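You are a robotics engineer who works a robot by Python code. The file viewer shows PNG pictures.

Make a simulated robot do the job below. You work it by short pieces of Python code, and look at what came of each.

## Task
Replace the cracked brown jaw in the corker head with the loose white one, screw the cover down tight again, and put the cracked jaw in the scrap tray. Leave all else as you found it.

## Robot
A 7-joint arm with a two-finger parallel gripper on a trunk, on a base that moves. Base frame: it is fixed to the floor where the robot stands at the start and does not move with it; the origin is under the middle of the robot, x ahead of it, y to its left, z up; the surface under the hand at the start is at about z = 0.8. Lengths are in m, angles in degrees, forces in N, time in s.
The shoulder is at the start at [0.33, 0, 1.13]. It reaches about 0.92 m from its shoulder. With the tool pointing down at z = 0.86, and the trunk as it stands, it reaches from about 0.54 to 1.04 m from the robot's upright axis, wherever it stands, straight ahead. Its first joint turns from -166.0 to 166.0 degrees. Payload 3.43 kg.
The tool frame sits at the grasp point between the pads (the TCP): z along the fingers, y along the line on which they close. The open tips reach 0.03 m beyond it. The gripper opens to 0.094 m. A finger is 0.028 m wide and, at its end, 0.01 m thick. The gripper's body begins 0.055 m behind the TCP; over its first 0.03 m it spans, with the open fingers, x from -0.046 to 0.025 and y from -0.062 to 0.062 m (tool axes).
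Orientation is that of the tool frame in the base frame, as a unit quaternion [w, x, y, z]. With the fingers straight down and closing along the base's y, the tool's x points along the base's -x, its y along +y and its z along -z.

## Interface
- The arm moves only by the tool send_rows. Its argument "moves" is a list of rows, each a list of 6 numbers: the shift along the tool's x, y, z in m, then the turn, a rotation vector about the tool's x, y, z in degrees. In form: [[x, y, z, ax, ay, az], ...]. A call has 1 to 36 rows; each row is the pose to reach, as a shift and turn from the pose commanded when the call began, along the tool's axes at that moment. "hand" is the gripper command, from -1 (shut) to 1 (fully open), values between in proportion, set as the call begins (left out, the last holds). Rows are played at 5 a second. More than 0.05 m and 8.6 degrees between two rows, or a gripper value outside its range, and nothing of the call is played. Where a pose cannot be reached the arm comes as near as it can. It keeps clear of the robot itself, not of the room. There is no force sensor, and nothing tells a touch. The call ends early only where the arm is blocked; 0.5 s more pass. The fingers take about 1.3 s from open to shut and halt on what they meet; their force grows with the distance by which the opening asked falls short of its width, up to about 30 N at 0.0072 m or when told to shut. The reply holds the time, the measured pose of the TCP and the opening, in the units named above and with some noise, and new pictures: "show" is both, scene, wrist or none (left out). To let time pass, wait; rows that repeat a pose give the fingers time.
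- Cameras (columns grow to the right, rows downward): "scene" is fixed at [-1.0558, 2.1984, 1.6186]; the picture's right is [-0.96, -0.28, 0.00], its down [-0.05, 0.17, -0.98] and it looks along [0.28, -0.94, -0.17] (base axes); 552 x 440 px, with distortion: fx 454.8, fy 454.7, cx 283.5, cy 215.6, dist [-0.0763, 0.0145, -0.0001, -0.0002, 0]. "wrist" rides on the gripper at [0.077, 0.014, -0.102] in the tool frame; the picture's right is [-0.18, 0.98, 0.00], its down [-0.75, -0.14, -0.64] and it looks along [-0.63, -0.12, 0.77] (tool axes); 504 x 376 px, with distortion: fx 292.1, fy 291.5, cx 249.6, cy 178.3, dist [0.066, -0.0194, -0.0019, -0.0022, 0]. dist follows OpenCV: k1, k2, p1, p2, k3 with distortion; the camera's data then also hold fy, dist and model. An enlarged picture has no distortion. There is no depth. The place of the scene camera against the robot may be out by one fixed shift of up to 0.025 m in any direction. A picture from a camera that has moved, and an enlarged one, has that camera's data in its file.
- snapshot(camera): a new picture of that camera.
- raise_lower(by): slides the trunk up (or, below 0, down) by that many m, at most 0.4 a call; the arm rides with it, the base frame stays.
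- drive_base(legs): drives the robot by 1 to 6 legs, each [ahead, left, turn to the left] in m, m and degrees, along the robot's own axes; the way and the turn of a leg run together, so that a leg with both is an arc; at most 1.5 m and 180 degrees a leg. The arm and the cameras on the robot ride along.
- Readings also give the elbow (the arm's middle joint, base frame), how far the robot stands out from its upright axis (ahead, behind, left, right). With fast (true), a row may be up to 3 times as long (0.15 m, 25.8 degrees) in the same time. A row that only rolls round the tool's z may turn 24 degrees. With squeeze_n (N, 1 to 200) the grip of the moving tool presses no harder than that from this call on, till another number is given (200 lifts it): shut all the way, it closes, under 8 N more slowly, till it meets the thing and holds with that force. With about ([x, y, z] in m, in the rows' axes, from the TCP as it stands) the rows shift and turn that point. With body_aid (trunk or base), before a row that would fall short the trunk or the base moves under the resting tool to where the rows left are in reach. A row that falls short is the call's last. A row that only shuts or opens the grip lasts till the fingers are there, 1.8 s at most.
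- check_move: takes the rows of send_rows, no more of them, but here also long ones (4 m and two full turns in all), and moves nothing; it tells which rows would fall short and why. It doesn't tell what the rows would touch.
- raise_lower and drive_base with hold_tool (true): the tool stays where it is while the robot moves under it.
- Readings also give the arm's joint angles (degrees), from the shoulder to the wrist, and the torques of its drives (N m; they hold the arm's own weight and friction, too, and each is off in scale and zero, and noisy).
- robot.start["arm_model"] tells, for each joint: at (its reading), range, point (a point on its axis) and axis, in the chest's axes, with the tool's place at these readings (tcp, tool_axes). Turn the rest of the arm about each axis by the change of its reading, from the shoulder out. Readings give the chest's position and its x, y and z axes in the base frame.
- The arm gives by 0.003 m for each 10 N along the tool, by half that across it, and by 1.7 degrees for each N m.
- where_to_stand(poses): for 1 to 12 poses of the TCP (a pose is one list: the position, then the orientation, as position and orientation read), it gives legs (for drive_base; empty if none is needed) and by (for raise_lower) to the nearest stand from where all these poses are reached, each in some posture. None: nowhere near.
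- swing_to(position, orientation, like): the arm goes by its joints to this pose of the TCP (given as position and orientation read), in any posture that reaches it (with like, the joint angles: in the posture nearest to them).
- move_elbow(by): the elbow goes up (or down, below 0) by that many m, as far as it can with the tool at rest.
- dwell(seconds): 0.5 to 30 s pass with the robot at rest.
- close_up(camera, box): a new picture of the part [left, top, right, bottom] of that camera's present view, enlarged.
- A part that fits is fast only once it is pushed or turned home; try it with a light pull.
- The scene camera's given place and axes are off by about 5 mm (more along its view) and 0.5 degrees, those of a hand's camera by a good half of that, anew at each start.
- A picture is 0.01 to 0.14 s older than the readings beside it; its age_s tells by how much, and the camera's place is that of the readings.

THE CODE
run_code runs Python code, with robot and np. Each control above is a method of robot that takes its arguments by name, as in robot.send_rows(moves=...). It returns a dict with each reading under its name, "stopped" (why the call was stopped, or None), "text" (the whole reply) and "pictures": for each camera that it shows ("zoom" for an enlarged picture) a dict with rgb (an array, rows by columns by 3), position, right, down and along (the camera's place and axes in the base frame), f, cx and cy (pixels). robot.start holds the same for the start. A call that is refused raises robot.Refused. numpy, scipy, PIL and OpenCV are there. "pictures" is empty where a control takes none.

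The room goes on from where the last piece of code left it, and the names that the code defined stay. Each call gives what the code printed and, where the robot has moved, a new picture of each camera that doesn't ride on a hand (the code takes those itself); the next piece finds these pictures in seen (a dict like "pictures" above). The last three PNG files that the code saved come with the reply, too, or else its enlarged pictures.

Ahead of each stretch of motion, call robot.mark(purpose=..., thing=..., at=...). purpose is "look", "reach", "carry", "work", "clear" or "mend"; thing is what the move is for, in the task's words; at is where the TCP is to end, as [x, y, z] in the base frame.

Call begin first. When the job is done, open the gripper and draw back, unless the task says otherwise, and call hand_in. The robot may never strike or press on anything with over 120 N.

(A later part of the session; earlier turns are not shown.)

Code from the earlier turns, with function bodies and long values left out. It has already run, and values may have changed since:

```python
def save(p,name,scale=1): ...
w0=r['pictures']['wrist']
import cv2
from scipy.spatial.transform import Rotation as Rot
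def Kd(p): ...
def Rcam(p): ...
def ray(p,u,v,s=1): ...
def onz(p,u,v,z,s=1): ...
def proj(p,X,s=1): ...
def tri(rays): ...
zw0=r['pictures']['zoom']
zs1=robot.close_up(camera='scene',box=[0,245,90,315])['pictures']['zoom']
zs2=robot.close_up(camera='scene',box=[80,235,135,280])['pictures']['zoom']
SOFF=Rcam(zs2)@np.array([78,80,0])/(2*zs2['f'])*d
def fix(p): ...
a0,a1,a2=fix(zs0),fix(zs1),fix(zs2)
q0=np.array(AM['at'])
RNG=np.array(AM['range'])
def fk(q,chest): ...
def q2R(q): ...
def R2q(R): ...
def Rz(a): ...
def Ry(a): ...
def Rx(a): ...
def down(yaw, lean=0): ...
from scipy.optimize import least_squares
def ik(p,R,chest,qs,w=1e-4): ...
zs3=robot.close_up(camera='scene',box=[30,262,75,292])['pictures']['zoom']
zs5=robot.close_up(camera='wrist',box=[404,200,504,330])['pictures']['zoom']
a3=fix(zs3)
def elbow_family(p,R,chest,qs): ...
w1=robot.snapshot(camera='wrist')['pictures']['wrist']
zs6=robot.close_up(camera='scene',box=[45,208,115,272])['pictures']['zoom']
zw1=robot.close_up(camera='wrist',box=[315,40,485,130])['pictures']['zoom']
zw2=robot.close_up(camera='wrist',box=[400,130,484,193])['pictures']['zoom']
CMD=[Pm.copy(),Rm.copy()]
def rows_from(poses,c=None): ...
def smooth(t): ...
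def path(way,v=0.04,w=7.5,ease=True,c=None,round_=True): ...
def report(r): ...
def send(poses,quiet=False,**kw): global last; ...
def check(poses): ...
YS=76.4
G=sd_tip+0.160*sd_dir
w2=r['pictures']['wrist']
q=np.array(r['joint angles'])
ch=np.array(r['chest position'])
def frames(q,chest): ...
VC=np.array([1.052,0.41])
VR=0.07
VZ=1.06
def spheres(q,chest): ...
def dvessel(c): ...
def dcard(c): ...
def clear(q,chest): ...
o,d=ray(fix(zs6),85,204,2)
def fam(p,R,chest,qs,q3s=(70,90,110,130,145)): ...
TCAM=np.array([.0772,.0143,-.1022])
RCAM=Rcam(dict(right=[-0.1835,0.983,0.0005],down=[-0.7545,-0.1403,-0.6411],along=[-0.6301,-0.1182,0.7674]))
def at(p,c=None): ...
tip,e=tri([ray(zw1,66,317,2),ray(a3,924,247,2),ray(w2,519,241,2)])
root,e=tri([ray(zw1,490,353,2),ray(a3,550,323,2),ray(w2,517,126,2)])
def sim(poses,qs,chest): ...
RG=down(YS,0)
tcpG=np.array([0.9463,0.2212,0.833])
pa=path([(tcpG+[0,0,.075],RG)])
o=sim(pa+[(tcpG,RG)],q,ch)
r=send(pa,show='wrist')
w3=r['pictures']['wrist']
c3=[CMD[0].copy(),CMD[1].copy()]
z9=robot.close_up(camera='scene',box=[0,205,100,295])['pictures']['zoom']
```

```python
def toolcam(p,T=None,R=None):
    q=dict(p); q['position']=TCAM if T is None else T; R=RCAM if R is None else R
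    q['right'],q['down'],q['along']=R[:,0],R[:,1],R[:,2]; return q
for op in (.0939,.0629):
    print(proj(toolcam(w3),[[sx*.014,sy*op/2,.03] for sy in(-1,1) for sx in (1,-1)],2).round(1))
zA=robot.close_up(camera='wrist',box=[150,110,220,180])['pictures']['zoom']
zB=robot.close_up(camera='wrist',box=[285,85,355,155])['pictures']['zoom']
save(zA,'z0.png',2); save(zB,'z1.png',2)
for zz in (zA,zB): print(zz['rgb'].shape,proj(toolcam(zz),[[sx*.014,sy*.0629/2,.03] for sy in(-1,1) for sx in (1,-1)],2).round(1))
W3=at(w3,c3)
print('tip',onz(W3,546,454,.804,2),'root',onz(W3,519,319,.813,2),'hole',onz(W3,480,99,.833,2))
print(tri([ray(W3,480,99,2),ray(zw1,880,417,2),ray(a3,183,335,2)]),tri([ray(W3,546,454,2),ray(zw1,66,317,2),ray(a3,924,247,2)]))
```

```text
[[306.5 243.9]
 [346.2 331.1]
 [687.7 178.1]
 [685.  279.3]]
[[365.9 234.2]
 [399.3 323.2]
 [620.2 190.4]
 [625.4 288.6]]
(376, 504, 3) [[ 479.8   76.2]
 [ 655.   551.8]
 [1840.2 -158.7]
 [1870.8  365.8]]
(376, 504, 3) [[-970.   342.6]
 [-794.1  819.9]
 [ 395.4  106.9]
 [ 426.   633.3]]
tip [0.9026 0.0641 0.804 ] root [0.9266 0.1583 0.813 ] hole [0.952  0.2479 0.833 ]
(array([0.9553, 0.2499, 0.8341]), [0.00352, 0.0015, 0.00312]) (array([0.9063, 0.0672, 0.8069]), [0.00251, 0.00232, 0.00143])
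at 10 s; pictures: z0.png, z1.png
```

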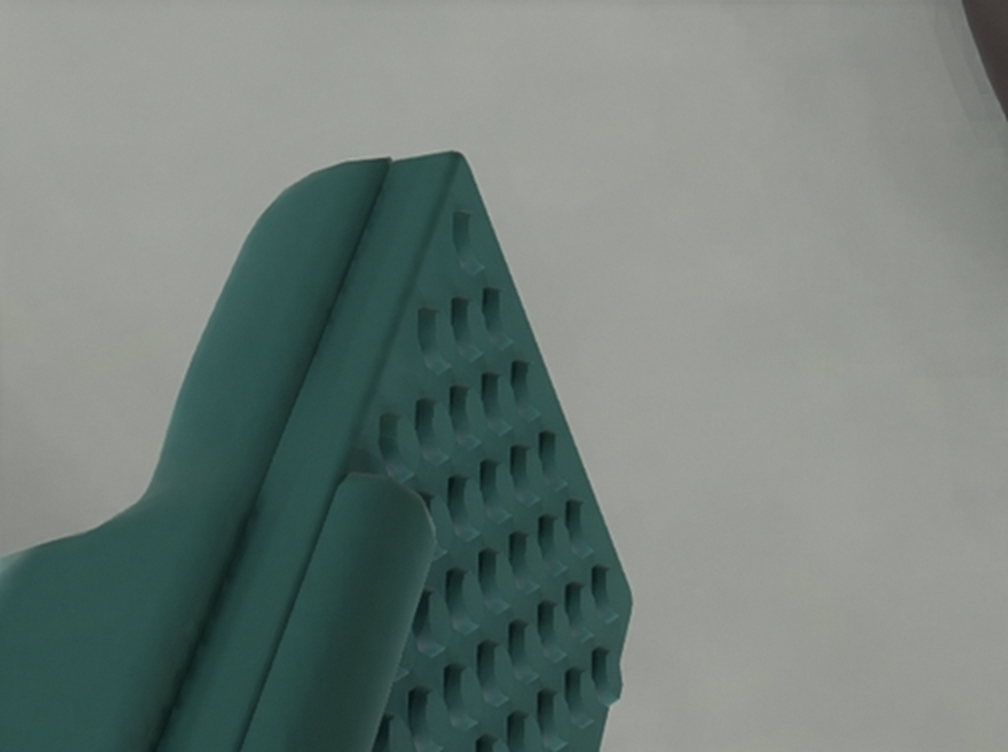

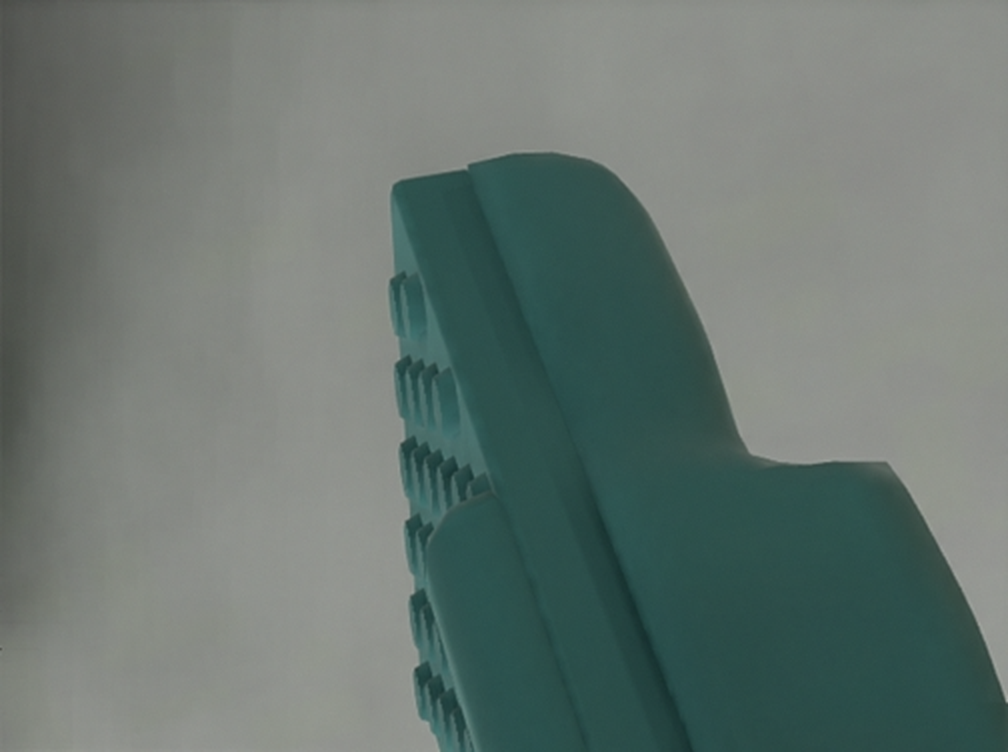

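```python
def nrm(p,u,v,s=1):
    if s!=1: u=(u+0.5)/s-0.5; v=(v+0.5)/s-0.5
    K,d=Kd(p); return cv2.undistortPoints(np.array([[[u,v]]],float),K,d)[0,0]
VIEWS={}   # name -> (pos,R,sigma pos,sigma deg)
OBS=[]     # (view, point, xy, sigma)
PRI={}     # point -> (xyz, sigma xyz); points beginning with 'T:' are in the tool frame
def ob(view,pt,p,u,v,s=2,sig=None):
    f=p['f']*s
    if sig is None: sig=max(1.5/f, (0.00025 if view!='S' and not view.startswith('S:') else 0.00015))
    OBS.append((view,pt,nrm(p,u,v,s),sig))
SC0=np.array(robot.start['pictures']['scene']['position']); SR0=Rcam(zs2)
VIEWS['w0']=(np.array([.6524,-.0684,.9847]),down(180),.0007,.1)
VIEWS['w1']=(np.array([.8032,-.0281,1.1345]),down(180.08),.0008,.1)
VIEWS['w2']=(np.array([.9327,.2238,.9323]),q2R([0.155,0.726,0.64,-0.199]),.001,.2)
VIEWS['w3']=(c3[0],c3[1],.001,.15)
for pt,l in {
 'screwL':[('w0',zw0,795,430,2),('S',zs2,388,370,2)],
 'screwR':[('w0',zw0,250,508,2),('S',zs2,591,294,2)],
 'boss':[('w0',zw0,523,528,2),('S',zs2,489,279,2)],
 'pinB':[('w0',zw0,636,372,2),('S',zs2,508,330,2)],
 'pinFR':[('w0',zw0,364,418,2),('S',zs2,599,297,2)],
 'pinBL':[('w0',zw0,659,570,2),('S',zs2,384,321,2)],
 'boltFL':[('w0',w0,739,129,2),('S',zs2,473,577,2)],
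 'boltFR':[('w0',w0,340,202,2),('S',zs2,822,436,2)],
 'boltBR':[('w0',w0,410,381,2),('w1',w1,302,35,2)],
 'woodFLb':[('w0',w0,743,69,2),('S',zs2,478,728,2)],
 'woodFRb':[('w0',w0,327,151,2),('S',zs2,879,555,2)],
 'woodBRt':[('w0',w0,402,415,2),('w1',w1,302,90,2)],
 'woodBLb':[('w2',w2,388,287,2),('S',zs2,66,686,2)],
 'holeL':[('w2',w2,216,192,2),('w0',w0,987,292,2),('S',zs3,971,354,2)],
 'holeR':[('w2',w2,271,236,2),('w0',w0,912,302,2),('S',zs3,1077,312,2)],
 'rivetL':[('w2',w2,171,128,2),('w3',w3,217,346,2),('S',zs3,898,436,2)],
 'sdtip':[('w1',zw1,66,317,2),('S',zs3,924,247,2),('w2',w2,519,241,2),('w3',w3,546,454,2)],
 'sdhole':[('w3',w3,480,99,2),('w1',zw1,880,417,2),('S',zs3,183,335,2)],
 'sdband':[('w1',zw1,135,321,2),('S',zs3,871,258,2),('w3',w3,543,441,2)],
 'jawpin':[('w0',zs5,714,437,1.6),('w1',zw2,569,449,2),('S',zs1,192,249,1.6)],
 'jawc1':[('w0',zs5,735,386,1.6),('w1',zw2,620,322,2),('S',zs1,195,279,1.6)],
 'jawc2':[('w0',zs5,678,383,1.6),('w1',zw2,476,321,2),('S',zs1,222,270,1.6)],
 'jawb1':[('w0',zs5,692,323,1.6),('w1',zw2,531,225,2),('S',zs1,196,316,1.6)],
 'jawb2':[('w0',zs5,637,322,1.6),('w1',zw2,398,224,2),('S',zs1,224,308,1.6)],
 }.items():
    for v,p,u,vv,s in l: ob(v,pt,p,u,vv,s)
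for n in ('woodFLb','woodFRb','woodBLb','jawb1','jawb2'): PRI[n]=(np.array([0,0,.8]),np.array([9,9,.0007]))
ob('w3','T:a',zA,457,150);ob('w3','T:b',zA,633,595);ob('w3','T:c',zB,394,183)
PRI['T:a']=(np.array([.0135,-.0319,.0295]),np.array([.0008,.0004,.001]))
PRI['T:b']=(np.array([-.0135,-.0319,.0295]),np.array([.0008,.0004,.001]))
PRI['T:c']=(np.array([.0135,.0319,.0295]),np.array([.0008,.0004,.001]))
BA={}
def bundle(verbose=True):
    global TCAM,RCAM
    vs=list(VIEWS); pts=sorted({o[1] for o in OBS})
    T0=np.array([.0772,.0143,-.1022]); R0=Rcam(dict(right=[-0.1835,0.983,0.0008],down=[-0.7542,-0.140,-0.6416],along=[-0.6305,-0.1186,0.767]))
    def unpack(x):
        tc=T0+x[0:3]; rc=Rot.from_rotvec(x[3:6]).as_matrix()@R0
        sc=SC0+x[6:9]; sr=Rot.from_rotvec(x[9:12]).as_matrix()@SR0
        V={v:(VIEWS[v][0]+x[12+6*i:15+6*i],Rot.from_rotvec(x[15+6*i:18+6*i]).as_matrix()@VIEWS[v][1]) for i,v in enumerate(vs)}
        o=12+6*len(vs); X={p:x[o+3*i:o+3*i+3] for i,p in enumerate(pts)}
        return tc,rc,sc,sr,V,X
    def res(x,detail=False):
        tc,rc,sc,sr,V,X=unpack(x); out=[]
        for v,pt,xy,sig in OBS:
            Xw=X[pt]
            if v=='S' or v.startswith('S:'):
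                if pt.startswith('T'+pt[1:2]) and ':' in pt: pv=V[v[2:]]; Xw=pv[0]+pv[1]@Xw
                c=sr.T@(Xw-sc)
            else:
                Xt=Xw if ':' in pt else V[v][1].T@(Xw-V[v][0])
                c=rc.T@(Xt-tc)
            out.append((c[:2]/c[2]-xy)/sig)
        if detail: return out
        out+= [x[0:3]/.003,x[3:6]/np.radians(.3),x[6:9]/.015,x[9:12]/np.radians(.5)]
        for i,v in enumerate(vs): out+=[x[12+6*i:15+6*i]/VIEWS[v][2],x[15+6*i:18+6*i]/np.radians(VIEWS[v][3])]
        for p in pts:
            if p in PRI: out.append((X[p]-PRI[p][0])/PRI[p][1])
        for fn in CONS: out.append(np.atleast_1d(fn(X)))
        return np.concatenate(out)
    x0=np.zeros(12+6*len(vs)); x0[6:9]=SOFF
    init=[]
    for p in pts:
        if p in BA.get('X',{}): init.append(BA['X'][p])
        elif ':' in p: init.append(PRI[p][0])
        else:
            rays=[]
            for v,pt,xy,sig in OBS:
                if pt==p:
                    o_,R_=(SC0+SOFF,SR0) if v=='S' else (VIEWS[v][0]+VIEWS[v][1]@T0,VIEWS[v][1]@R0)
                    d_=R_@np.r_[xy,1]; rays.append((o_,d_/np.linalg.norm(d_)))
            init.append(tri(rays)[0] if len(rays)>1 else rays[0][0]+rays[0][1]*(PRI[p][0][2]-rays[0][0][2])/rays[0][1][2])
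    x0=np.r_[x0,np.concatenate(init)]
    s=least_squares(res,x0,loss='soft_l1',f_scale=2,x_scale=.001,max_nfev=40)
    tc,rc,sc,sr,V,X=unpack(s.x); BA.update(sc=sc,sr=sr,V=V,X=X); TCAM,RCAM=tc,rc
    if verbose:
        print('mount',(s.x[:3]*1000).round(2),np.degrees(s.x[3:6]).round(2),'scene',(s.x[6:9]*1000).round(1),np.degrees(s.x[9:12]).round(2))
        for i,v in enumerate(vs): print(' ',v,(s.x[12+6*i:15+6*i]*1000).round(2),np.degrees(s.x[15+6*i:18+6*i]).round(2))
        print([(o[0],o[1],d.round(1).tolist()) for o,d in zip(OBS,res(s.x,True)) if np.abs(d).max()>2.5])
    return X
CONS=[]
def fix(p):
    q=dict(p); q['position']=BA['sc']; q['right'],q['down'],q['along']=BA['sr'].T; return q
X=bundle()
for k,v in X.items(): print(k,v)
```

```text
mount [1.87 1.53 0.35] [0.13 0.23 0.07] scene [ -2.3 -13.4 -22.2] [-0.09  0.39 -0.16]
  w0 [0.14 0.33 0.5 ] [-0.02 -0.02  0.08]
  w1 [-0.14 -0.65 -0.11] [ 0.    0.02 -0.11]
  w2 [ 0.19  0.45 -0.44] [ 0.1  -0.04 -0.01]
  w3 [-0.25 -0.11  0.03] [-0.01  0.03  0.03]
[]
T:a [ 0.0136 -0.0321  0.029 ]
T:b [-0.0134 -0.032   0.0295]
T:c [0.0134 0.0321 0.0293]
boltBR [ 0.7804 -0.1432  0.8434]
boltFL [0.6723 0.0267 0.8426]
boltFR [ 0.6729 -0.1438  0.8418]
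boss [ 0.7265 -0.058   0.91  ]
holeL [0.7966 0.1695 0.8166]
holeR [0.7966 0.1336 0.8166]
jawb1 [1.075  0.2654 0.8003]
jawb2 [1.0718 0.2465 0.7998]
jawc1 [1.0744 0.2652 0.8255]
jawc2 [1.0718 0.2462 0.8241]
jawpin [1.0856 0.2547 0.8382]
pinB [ 0.7042 -0.0364  0.9012]
pinBL [ 0.7486 -0.0353  0.9008]
pinFR [ 0.7057 -0.0815  0.9005]
rivetL [0.7964 0.195  0.8037]
screwL [ 0.727  -0.0094  0.8933]
screwR [ 0.7274 -0.1069  0.8931]
sdband [0.9069 0.0813 0.8057]
sdhole [0.9529 0.2495 0.8303]
sdtip [0.9039 0.0658 0.8038]
woodBLb [0.8107 0.0409 0.7999]
woodBRt [ 0.8094 -0.157   0.8395]
woodFLb [0.6632 0.0401 0.8   ]
woodFRb [ 0.6635 -0.1562  0.7998]
at 10 s; pictures: none, as the robot has not moved
```

```python
YS=75.1; RG=down(YS,0); tcpG=np.array([0.9451,0.2204,0.8335])
robot.mark(purpose='reach',thing='screwdriver',at=[float(x) for x in tcpG])
r=send(path([(tcpG+[0,0,.03],RG),(tcpG,RG)],v=.025))
r=send([(tcpG,RG)],hand=-1,squeeze_n=10,show='wrist')
w4=r['pictures']['wrist']; save(w4,'z0.png',2); c4=[CMD[0].copy(),CMD[1].copy()]
z10=robot.close_up(camera='scene',box=[20,245,80,293])['pictures']['zoom']; save(z10,'z1.png',2)
```

```text
t 12.1 pos [0.9451 0.2205 0.8356] err mm [0.  0.1 2.1] rot err [-0.16  0.02  0.04] open 0.0629 stopped None
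  q [-67.2, 66.0, 98.5, 78.6, -67.7, -77.8, 89.1] tau [-0.55, 17.74, -9.68, 2.43, -1.16, -0.05, 0.35] elbow [0.6473, 0.3385, 1.1232] chest z 1.2802
t 14.9 pos [0.9449 0.2208 0.836 ] err mm [-0.2  0.4  2.5] rot err [ 0.05 -0.25  0.11] open 0.0333 stopped None
  q [-67.4, 66.0, 98.4, 79.0, -67.4, -77.8, 88.9] tau [0.23, 17.69, -10.14, 2.24, -1.09, -0.04, 0.3] elbow [0.6448, 0.3372, 1.1259] chest z 1.2801
at 15 s; pictures: scene, z0.png, z1.png
```

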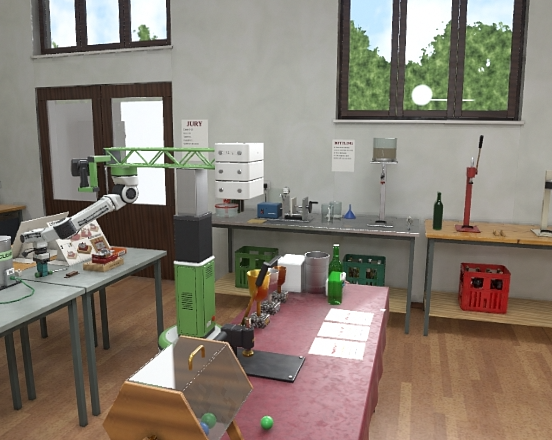

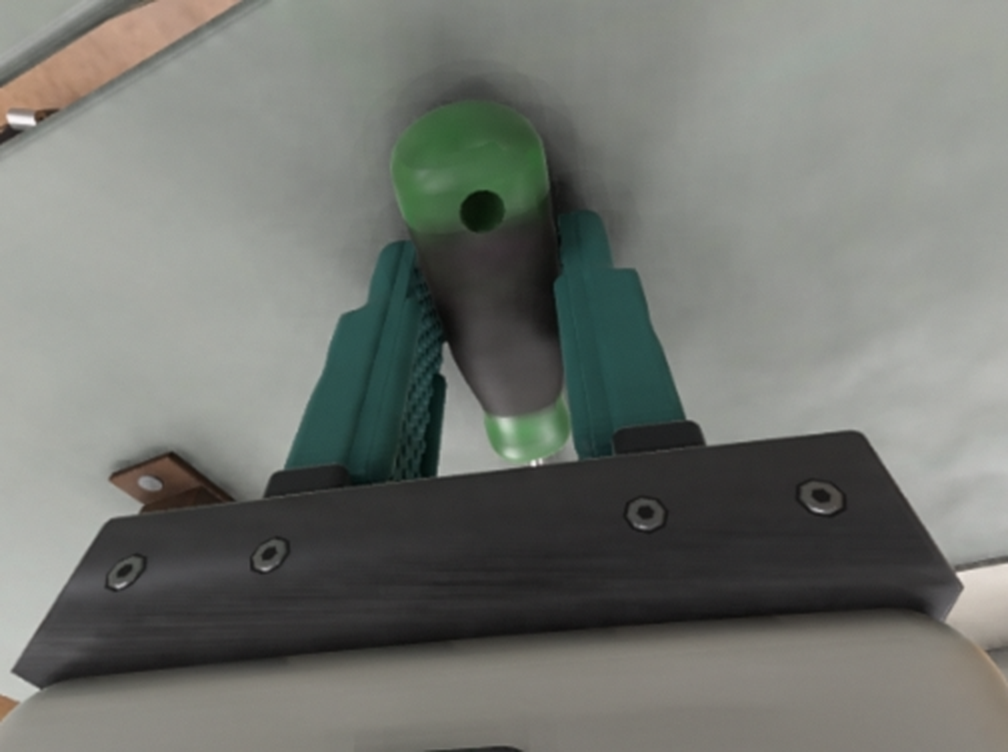

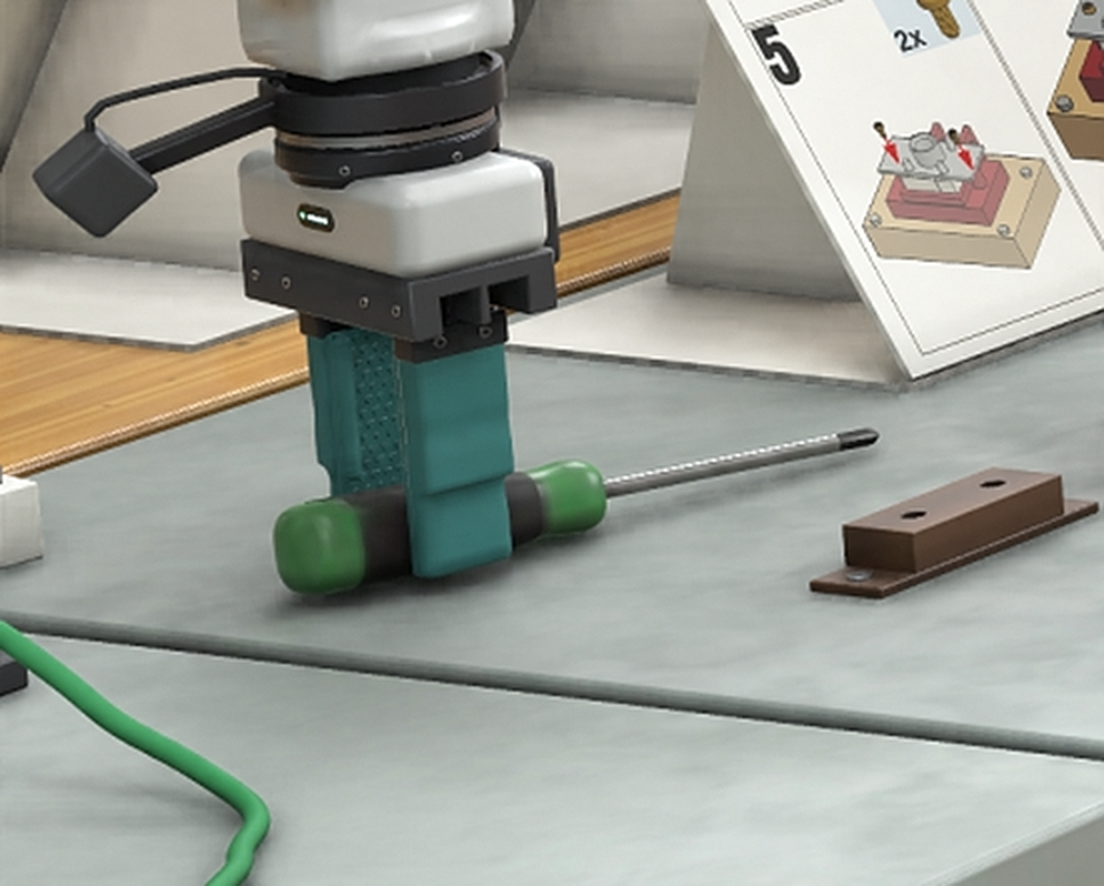

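```python
CMD[0]=CMD[0]+[0,0,.0018]
PC=np.array([0,0,.019]); LT=.160
def sdpose(tip,yaw,lam,alpha):
    R=down(yaw,lam); u=np.array([-np.sin(np.radians(alpha)),0,np.cos(np.radians(alpha))])
    return (np.array(tip)-R@(PC+LT*u),R)
print(sdpose(X['sdtip'],YS,0,85.5)[0],CMD[0])
AL=85.5
way=[sdpose([.900,.064,.835],YS-2,-3,AL),sdpose([.875,.045,.845],45,-22,AL),sdpose([.83,.016,.825],0,-45,AL)]
pa=path(way,v=.035)
print(len(pa)); print(np.array([p+R@(PC+LT*np.array([-.997,0,.078])) for p,R in pa]))
q=np.array(r['joint angles']); ch=np.array(r['chest position'])
piv=[sdpose([.8135,.016,.823],0,-45*(1-t),AL*(1-t)) for t in np.linspace(0,1,10)]
o=sim(pa+piv,q,ch); check(pa+piv)
```

```text
[0.945  0.2199 0.8353] [0.9451 0.2204 0.8353]
13
[[0.9022 0.0658 0.8192]
 [0.8969 0.064  0.8373]
 [0.8877 0.0609 0.8444]
 [0.8833 0.0548 0.8477]
 [0.8802 0.0486 0.8477]
 [0.875  0.045  0.8451]
 [0.8684 0.0408 0.8433]
 [0.8617 0.037  0.8412]
 [0.8548 0.033  0.8385]
 [0.8477 0.0288 0.8353]
 [0.8402 0.0239 0.8314]
 [0.8336 0.019  0.8274]
 [0.8299 0.016  0.825 ]]
min vessel (0.037, 'cam') min card (0.076, 'body') err 0.0 end q [-56.  89. 102. 124. -82. -80. 111.]
every row is in reach
at 15 s; pictures: scene
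```

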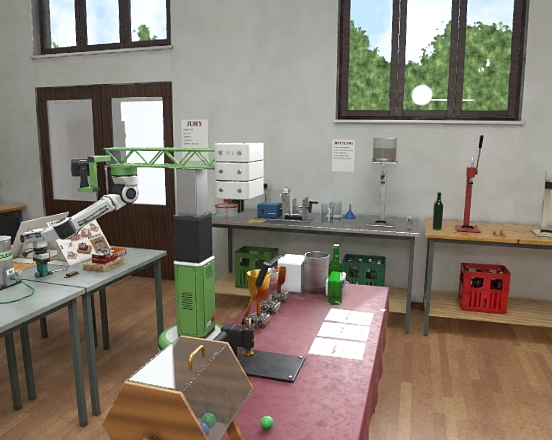

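```python
robot.mark(purpose='carry',thing='screwdriver',at=[float(x) for x in pa[-1][0]])
r=send(pa,show='wrist')
w5=r['pictures']['wrist']; save(w5,'z0.png',2); c5=[CMD[0].copy(),CMD[1].copy()]
z11=robot.close_up(camera='scene',box=[45,215,120,280])['pictures']['zoom']; save(z11,'z1.png',2)
print(proj(fix(z11),[[.83,.016,.825]],2))
```

```text
t 18.0 pos [0.9191 0.0154 0.9601] err mm [-1.4 -0.6  0. ] rot err [-0.04  0.18  0.11] open 0.0333 stopped None
  q [-56.1, 82.8, 109.8, 130.6, -25.7, -74.1, 91.7] tau [-0.47, 13.29, -9.75, 1.69, 0.06, 0.1, 0.32] elbow [0.7147, 0.3215, 1.2183] chest z 1.2785
[[562.9034 669.2222]]
at 18 s; pictures: scene, z0.png, z1.png
```

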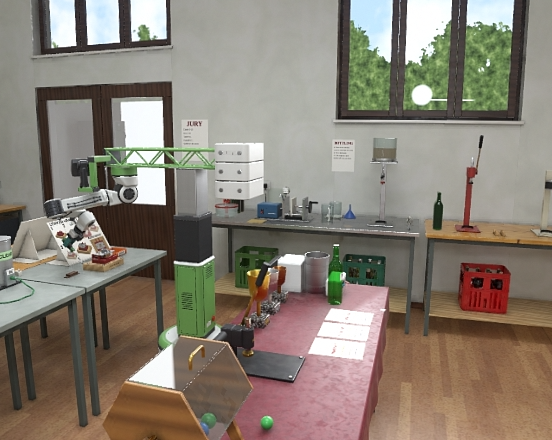

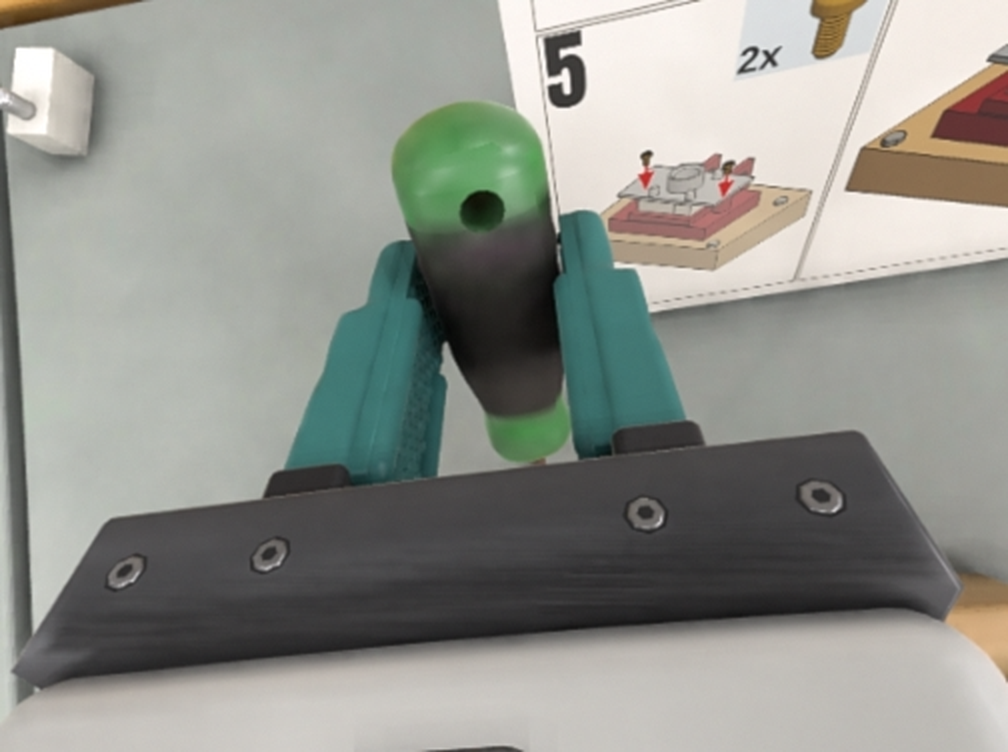

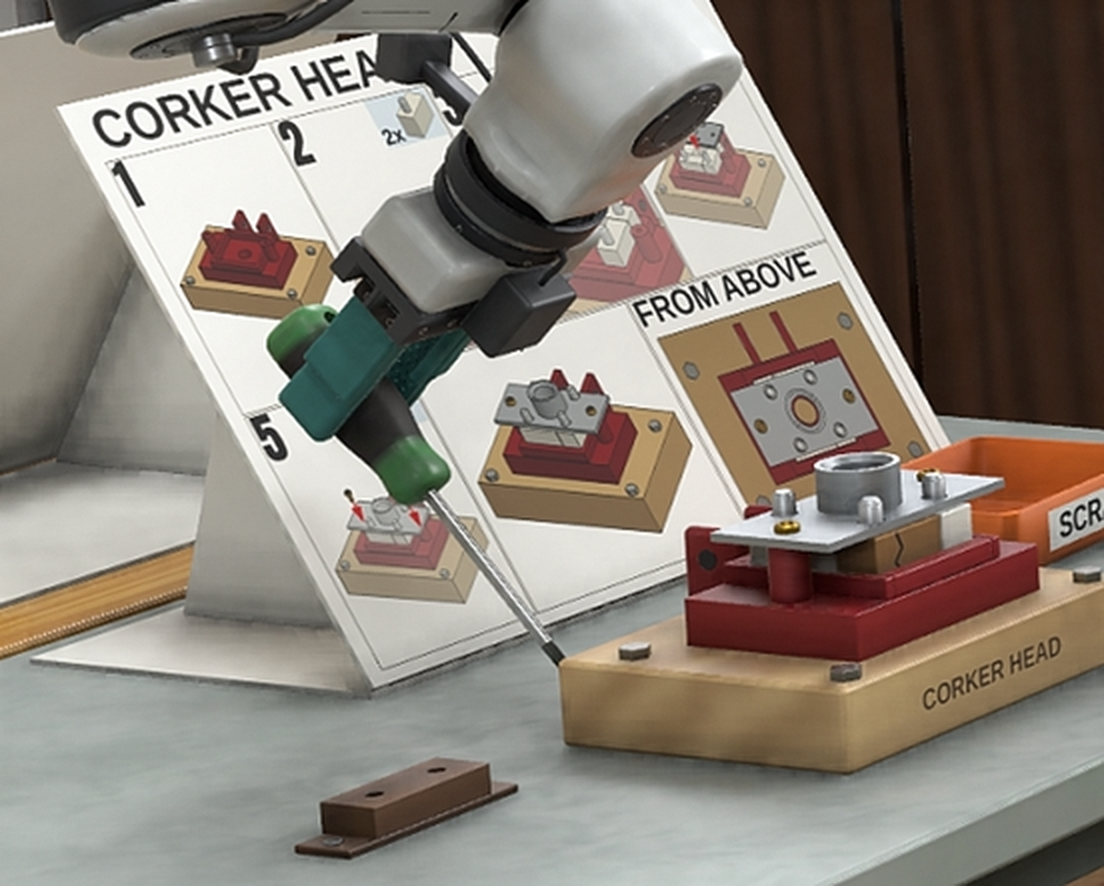

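```python
way=[sdpose([.8125,.016,.821],0,-45,AL)]
for t in np.linspace(0,1,7)[1:]:
    al=AL+(7-AL)*t
    way.append(sdpose([.8125+.001*t,.016,.821+.003*t],0,-45*(1-t),al))
pa=path(way,v=.02,w=5)
print(len(pa),pa[-1][0])
robot.mark(purpose='work',thing='screwdriver',at=[float(x) for x in pa[-1][0]])
r=send(pa,show='wrist')
w6=r['pictures']['wrist']; save(w6,'z0.png',2); c6=[CMD[0].copy(),CMD[1].copy()]
z12=robot.close_up(camera='scene',box=[45,215,120,280])['pictures']['zoom']; save(z12,'z1.png',2)
```

```text
11 [0.833  0.016  1.0018]
t 21.5 pos [0.8319 0.0144 1.0009] err mm [-1.1 -1.6 -0.9] rot err [ 0.34 -0.23 -0.11] open 0.0319 stopped None
  q [-55.7, 84.0, 97.9, 120.1, -80.6, -86.4, 114.9] tau [0.16, 13.78, -9.93, 1.05, -1.23, -0.12, 0.26] elbow [0.7197, 0.3232, 1.2333] chest z 1.2767
at 22 s; pictures: scene, z0.png, z1.png
```

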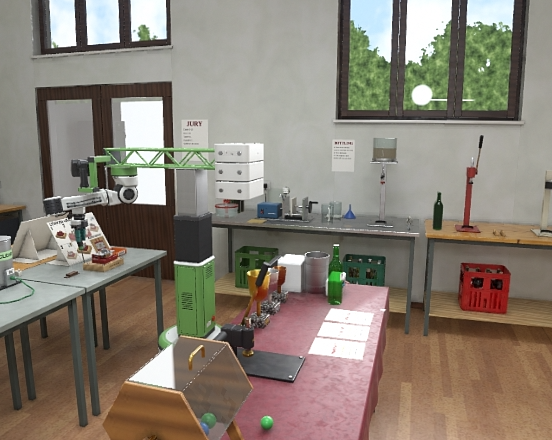

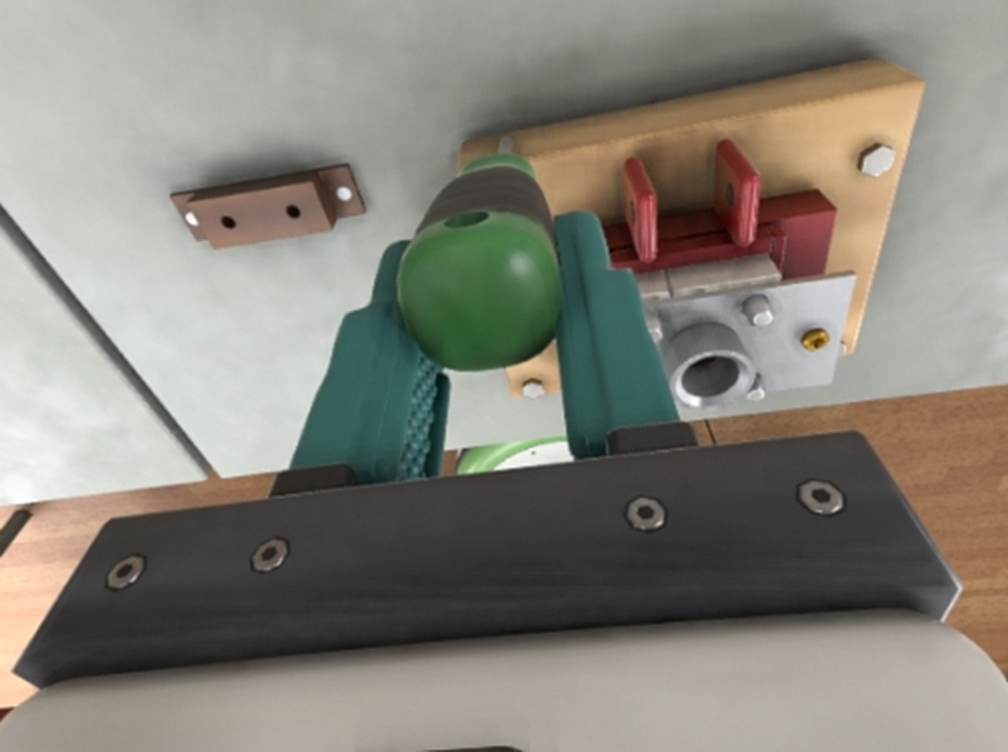

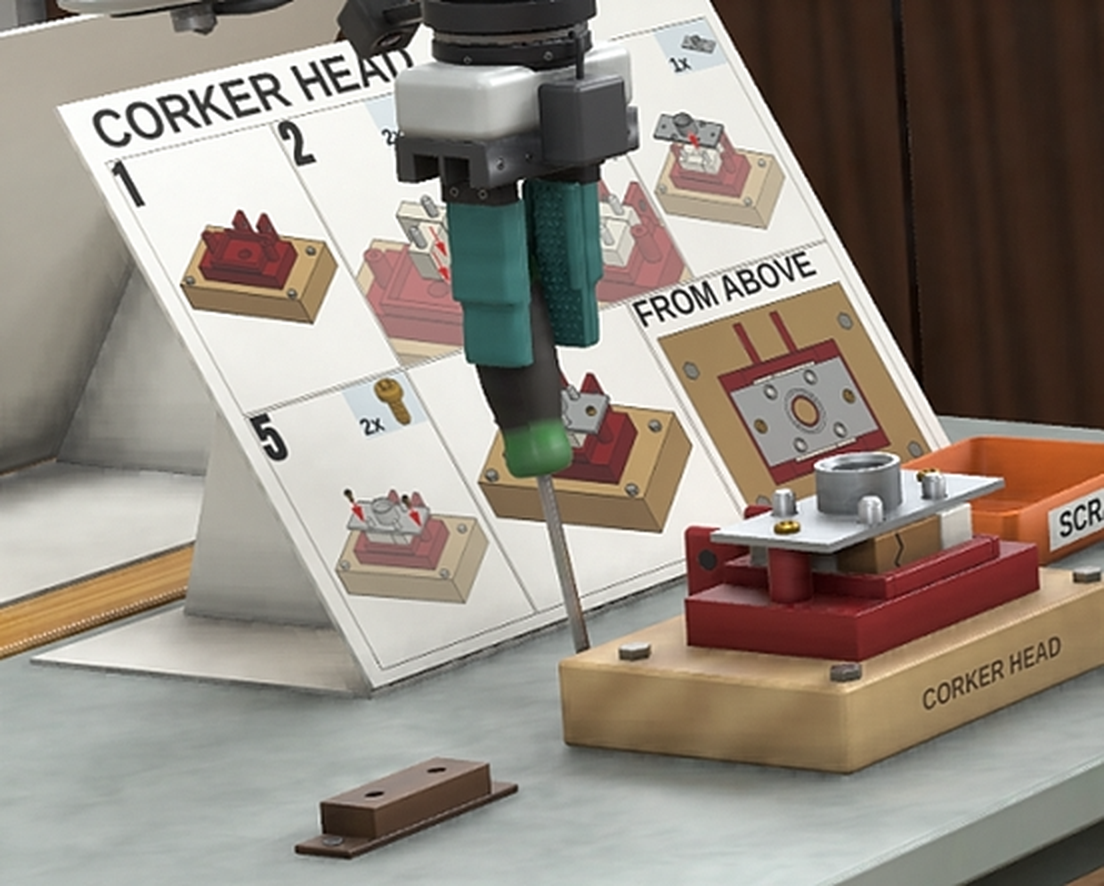

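```python
z13=robot.close_up(camera='scene',box=[68,238,104,268])['pictures']['zoom']; save(z13,'z1.png',2)
z14=robot.close_up(camera='wrist',box=[210,45,294,108])['pictures']['zoom']; save(z14,'z0.png',2)
def ony(p,u,v,y,s=2):
    o,d=ray(p,u,v,s); return o+d*(y-o[1])/d[1]
A=fix(z12)
a=ony(A,543,477,.0155); b=ony(A,583,648,.0155); print(a,b,np.degrees(np.arctan2((a-b)[0],(a-b)[2])))
print(proj(A,[CMD[0]+CMD[1]@[sx*.014,sy*yy,.03] for sy,yy in((-1,.026),(-1,.016),(1,.016)) for sx in (1,-1)],2))
```

```text
[0.8335 0.0155 0.9129] [0.8188 0.0155 0.8356] 10.738262405617116
[[464.8932 358.7592]
 [518.1924 363.325 ]
 [481.2153 353.7481]
 [534.3722 358.2832]
 [532.6769 337.9487]
 [585.383  342.3876]]
at 22 s; pictures: z1.png, z0.png
```

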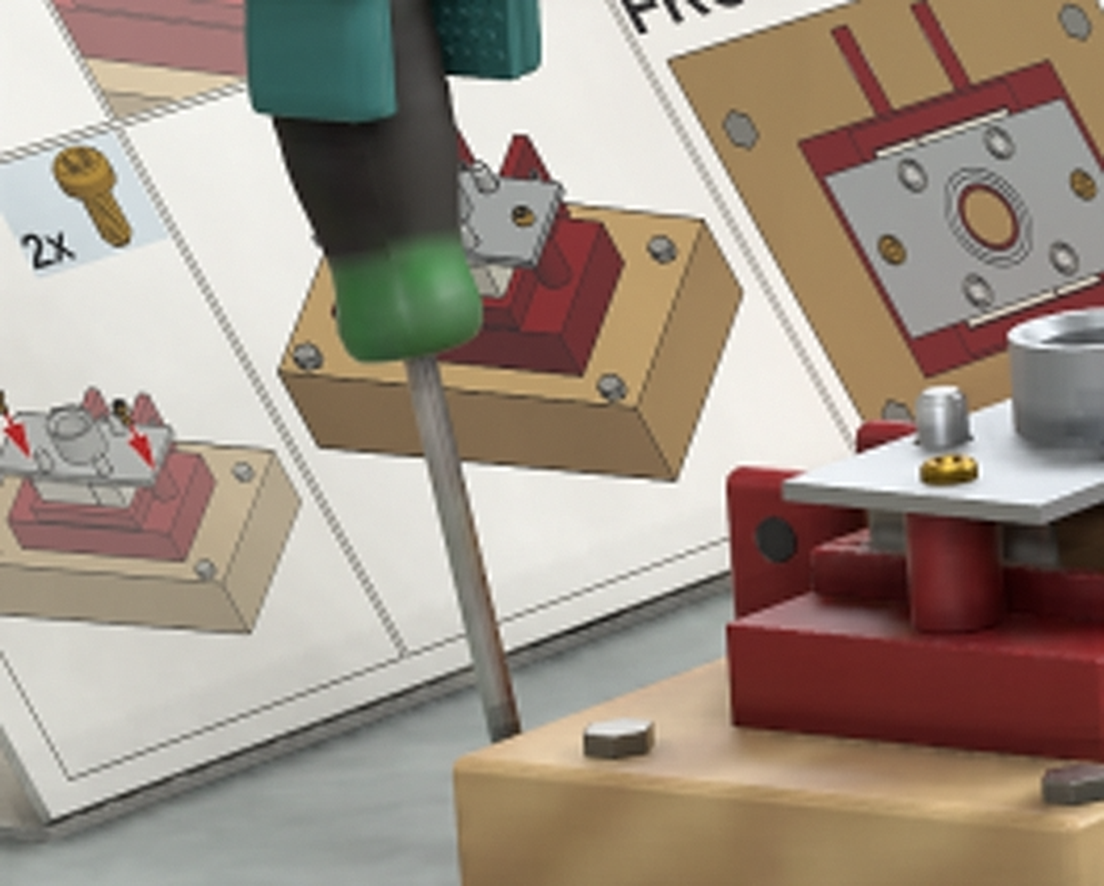

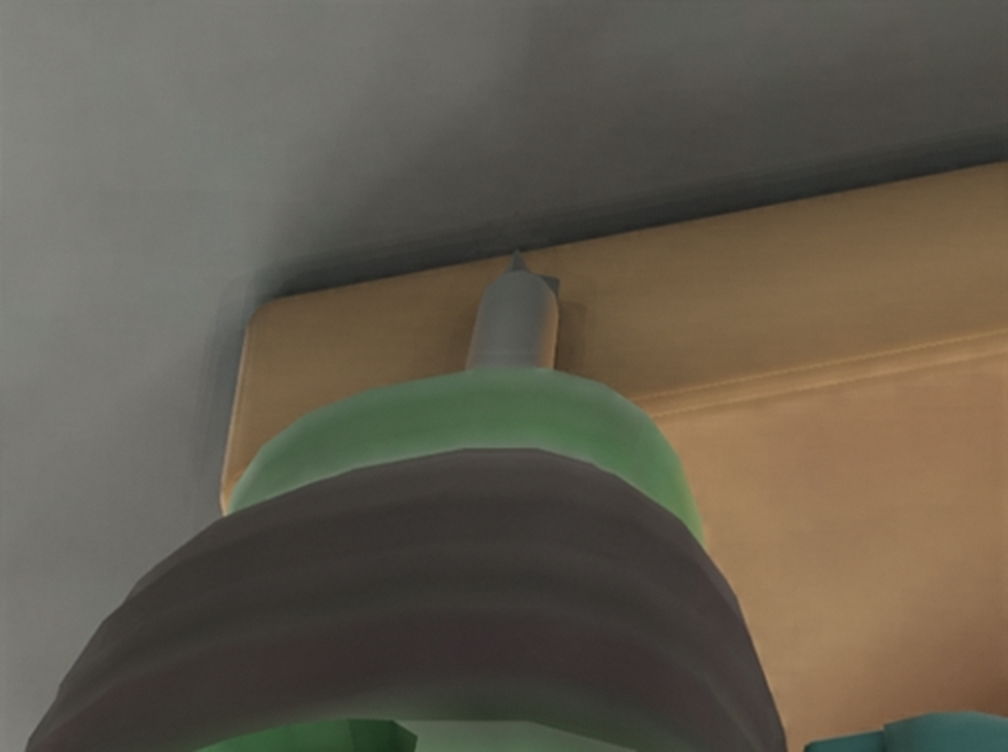

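```python
VIEWS['w5']=(c5[0],c5[1],.001,.2); VIEWS['w6']=(c6[0]-[.0007,.0008,.0005],c6[1],.001,.25)
for pt,(u,v) in dict(holeL=(228,222),holeR=(293,211),rivetL=(192,218),boltBR=(877,160),boltFL=(533,389),screwR=(815,339),boss=(712,379),woodBRt=(924,81)).items(): ob('w6',pt,w6,u,v,2)
X=bundle()
c6b=BA['V']['w6']
W=at(z14,c6b); A=fix(z13)
tp=onz(W,519,290,.818,2); print('tip',tp,c6b[1].T@(tp-c6b[0]))
def plane(p,uv1,uv2,s=2):
    o,d1=ray(p,*uv1,s); o,d2=ray(p,*uv2,s); n=np.cross(d1,d2); n/=np.linalg.norm(n); return o,n
for y in (.0155,.017,.019):
    a=ony(A,423,362,y); b=ony(A,504,733,y); print(y,a,b,c6b[1].T@(a-c6b[0]),c6b[1].T@(b-c6b[0]))
T=toolcam(w6)
def tony(p,u,v,y=0,s=2): return ony(p,u,v,y,s)
print('butt-ish sphere centre on y=0',tony(T,480,288),'hole',tony(T,466,219))
for zz in (-.02,-.01,0,.01): print(zz,onz(T,480,290,zz,2),onz(T,466,219,zz,2))
```

```text
mount [1.91 1.46 0.42] [0.13 0.24 0.08] scene [ -4.2 -12.3 -23.5] [-0.12  0.37 -0.15]
  w0 [-0.07  0.21  0.46] [-0.   -0.02  0.08]
  w1 [-0.1  -0.72 -0.19] [-0.    0.02 -0.09]
  w2 [ 0.13  0.35 -0.28] [ 0.08 -0.03 -0.01]
  w3 [-0.33 -0.35  0.16] [-0.02  0.03  0.03]
  w5 [ 0. -0. -0.] [0. 0. 0.]
  w6 [ 0.53  0.68 -0.14] [ 0.09 -0.11 -0.09]
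[]
tip [0.8132 0.0166 0.818 ] [-0.02   -0.0004  0.1831]
0.0155 [0.8321 0.0155 0.9128] [0.8188 0.0155 0.8354] [-0.0009  0.0005  0.0883] [-0.0144  0.0006  0.1657]
0.017 [0.8308 0.017  0.9133] [0.8175 0.017  0.836 ] [-0.0023 -0.001   0.0878] [-0.0157 -0.0008  0.1652]
0.019 [0.829  0.019  0.9139] [0.8158 0.019  0.8367] [-0.004  -0.003   0.0872] [-0.0174 -0.0028  0.1645]
butt-ish sphere centre on y=0 [ 0.0182  0.     -0.0049] hole [ 0.0313  0.     -0.0014]
-0.02 [ 0.0273  0.0024 -0.02  ] [ 0.0401  0.0029 -0.02  ]
-0.01 [ 0.021   0.0007 -0.01  ] [ 0.0354  0.0014 -0.01  ]
0 [ 0.0146 -0.0009  0.    ] [ 0.0306 -0.0002  0.    ]
0.01 [ 0.0083 -0.0025  0.01  ] [ 0.0258 -0.0018  0.01  ]
at 22 s; pictures: none, as the robot has not moved
```

```python
pa=path([(CMD[0]+[-.0212,0,.006],CMD[1])],v=.008)
robot.mark(purpose='work',thing='screwdriver',at=[float(x) for x in pa[-1][0]])
r=send(pa,show='wrist')
w7=r['pictures']['wrist']; save(w7,'z0.png',2); c7=[CMD[0].copy(),CMD[1].copy()]
z15=robot.close_up(camera='scene',box=[68,238,104,268])['pictures']['zoom']; save(z15,'z1.png',2)
z16=robot.close_up(camera='wrist',box=[210,25,294,88])['pictures']['zoom']; save(z16,'z2.png',2)
print(proj(toolcam(z16),[[0,0,.18],[0,0,.19],[0,0,.09]],2))
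```

```text
t 22.6 pos [0.8133 0.0155 1.0062] err mm [ 1.5 -0.5 -1.6] rot err [ 0.23 -0.11 -0.11] open 0.0319 stopped None
  q [-57.0, 84.2, 97.7, 124.1, -80.8, -87.1, 112.3] tau [0.02, 13.33, -9.13, 1.45, -1.37, -0.2, 0.26] elbow [0.7126, 0.3307, 1.2356] chest z 1.2767
[[477.2188 278.432 ]
 [477.6351 239.9292]
 [472.024  758.8897]]
at 23 s; pictures: scene, z0.png, z1.png, z2.png
```

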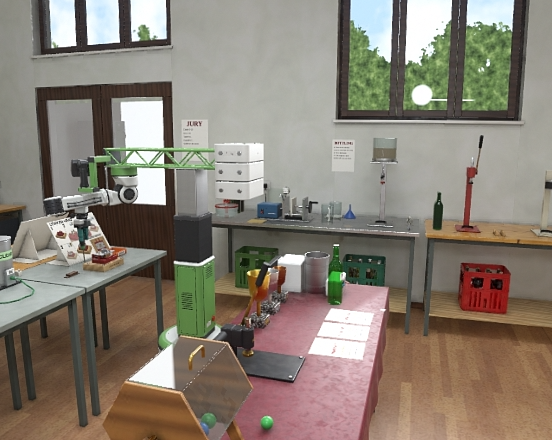

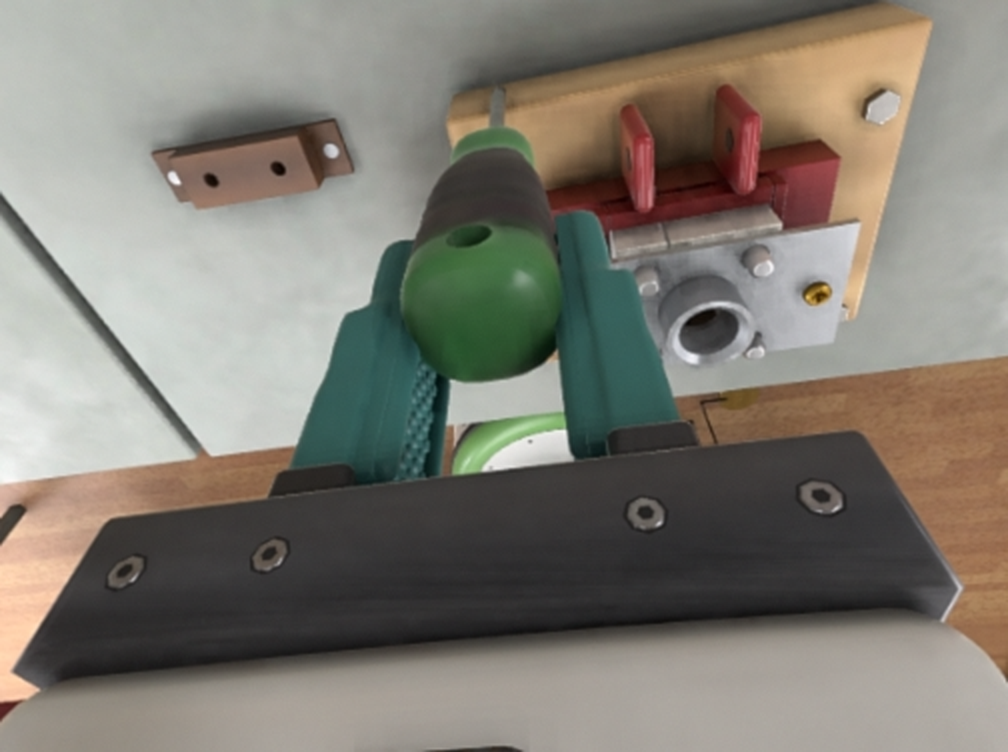

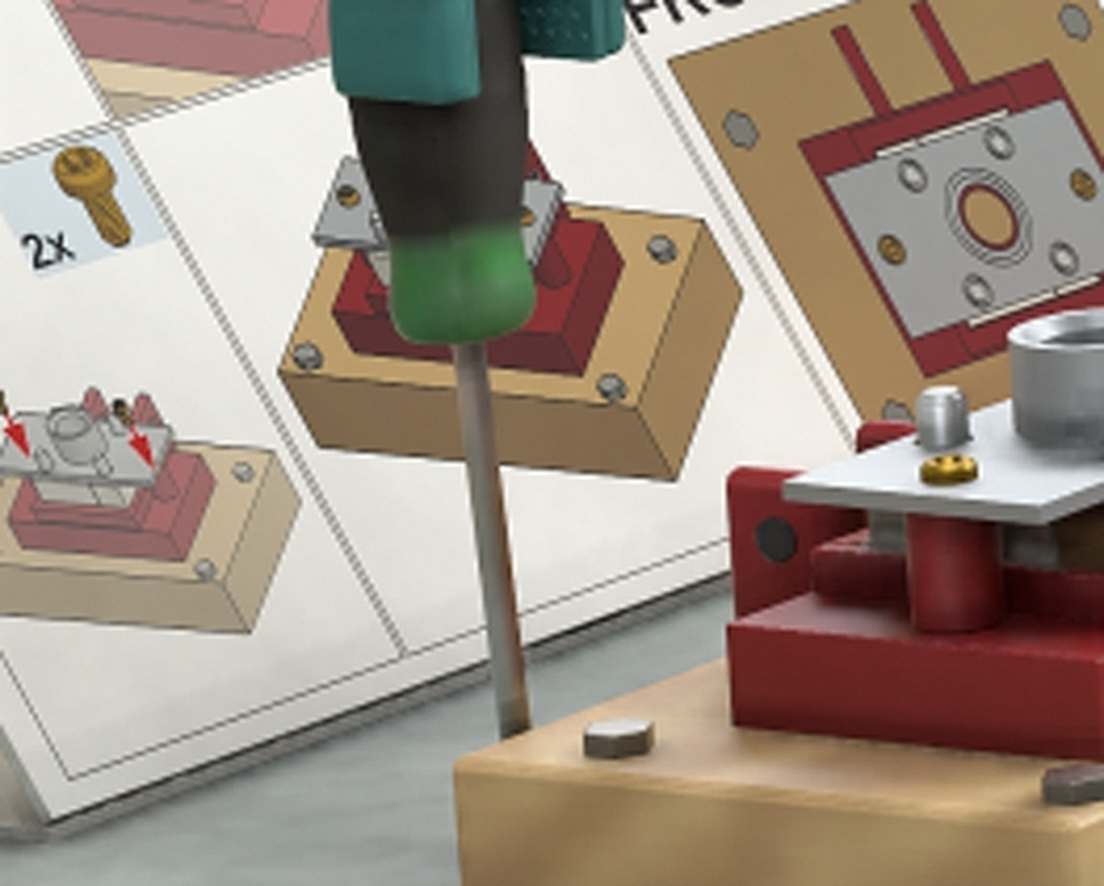

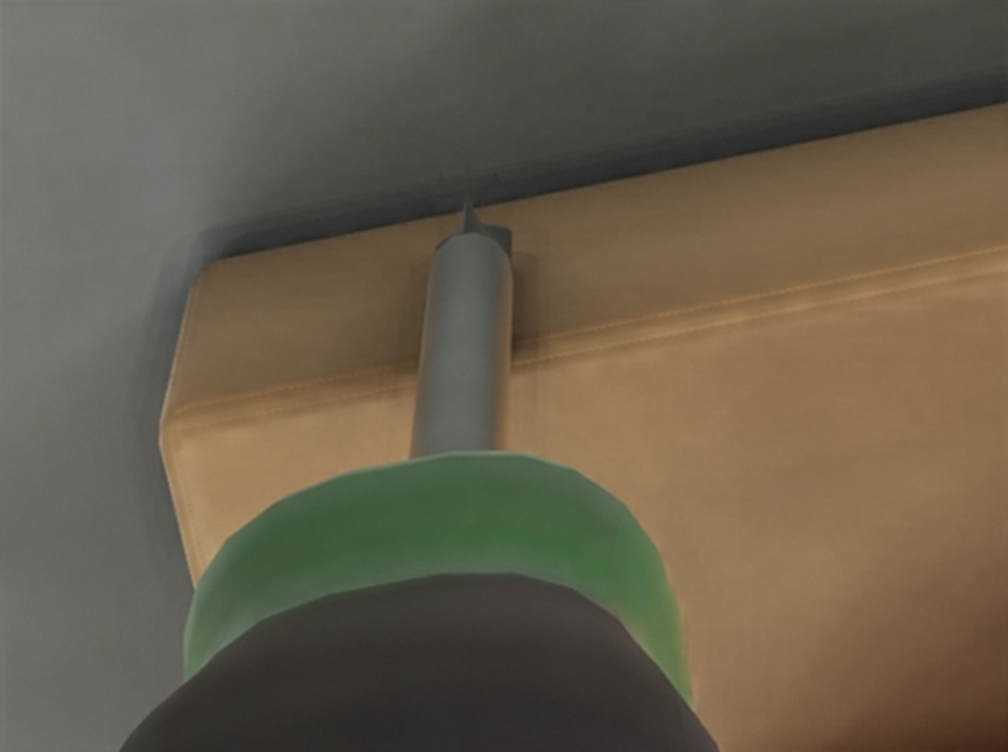

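```python
robot.mark(purpose='carry',thing='screwdriver',at=[0.727,-0.0094,1.094])
r=send([(CMD[0]+[.0015,0,0],CMD[1]),(CMD[0]+[.004,0,.001],CMD[1])],hand=-1,squeeze_n=200)
r=robot.raise_lower(by=0.12); CMD[0]=CMD[0]+[0,0,.12]; report(r); print(r['text'])
q=np.array(r['joint angles']); ch=np.array(r['chest position'])
z17=robot.close_up(camera='wrist',box=[210,25,294,88])['pictures']['zoom']; save(z17,'z2.png',2)
w8=robot.snapshot(camera='wrist')['pictures']['wrist']; save(w8,'z0.png',2); c8=[CMD[0].copy(),CMD[1].copy()]
z18=robot.close_up(camera='scene',box=[68,222,104,252])['pictures']['zoom']; save(z18,'z1.png',2)
print(X['screwL'],X['screwR'])
```

```text
t 23.7 pos [0.8164 0.0146 1.0071] err mm [ 0.6 -1.4 -1.7] rot err [ 0.23  0.11 -0.  ] open 0.031 stopped None
  q [-56.8, 84.2, 97.5, 123.4, -81.1, -87.2, 112.8] tau [0.0, 14.07, -9.87, 0.99, -1.12, -0.03, 0.33] elbow [0.7143, 0.3293, 1.2355] chest z 1.2767
t 25.5 pos [0.8144 0.0161 1.1266] err mm [-1.4  0.1 -2.2] rot err [ 0.23  0.11 -0.  ] open 0.031 stopped None
  q [-56.8, 84.5, 97.8, 123.5, -81.1, -86.8, 112.7] tau [-0.19, 13.7, -10.25, 0.71, -1.14, 0.01, 0.3] elbow [0.714, 0.3249, 1.3583] chest z 1.3979
clock: 25.5
position: [0.8144, 0.0161, 1.1266]
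orientation: [-0.002, 1.0, 0.0, -0.001]
opening: 0.031
joint angles: [-56.8, 84.5, 97.8, 123.5, -81.1, -86.8, 112.7]
joint torques: [-0.19, 13.7, -10.25, 0.71, -1.14, 0.01, 0.3]
elbow: [0.714, 0.3249, 1.3583]
trunk travel left (down, up): [-0.595, 0.015]
robot x, y, heading: [0.1492, 0.0409, 0.0]
stands out: [0.77, 0.45, 0.355, 0.325]
chest position: [0.4816, 0.0403, 1.3979]
chest axes: [[1.0, -0.0013, -0.0002], [0.0013, 1.0, -0.0001], [0.0002, 0.0001, 1.0]]
[ 0.7265 -0.0096  0.8934] [ 0.7266 -0.1069  0.8936]
at 25 s; pictures: scene, z2.png, z0.png, z1.png
```

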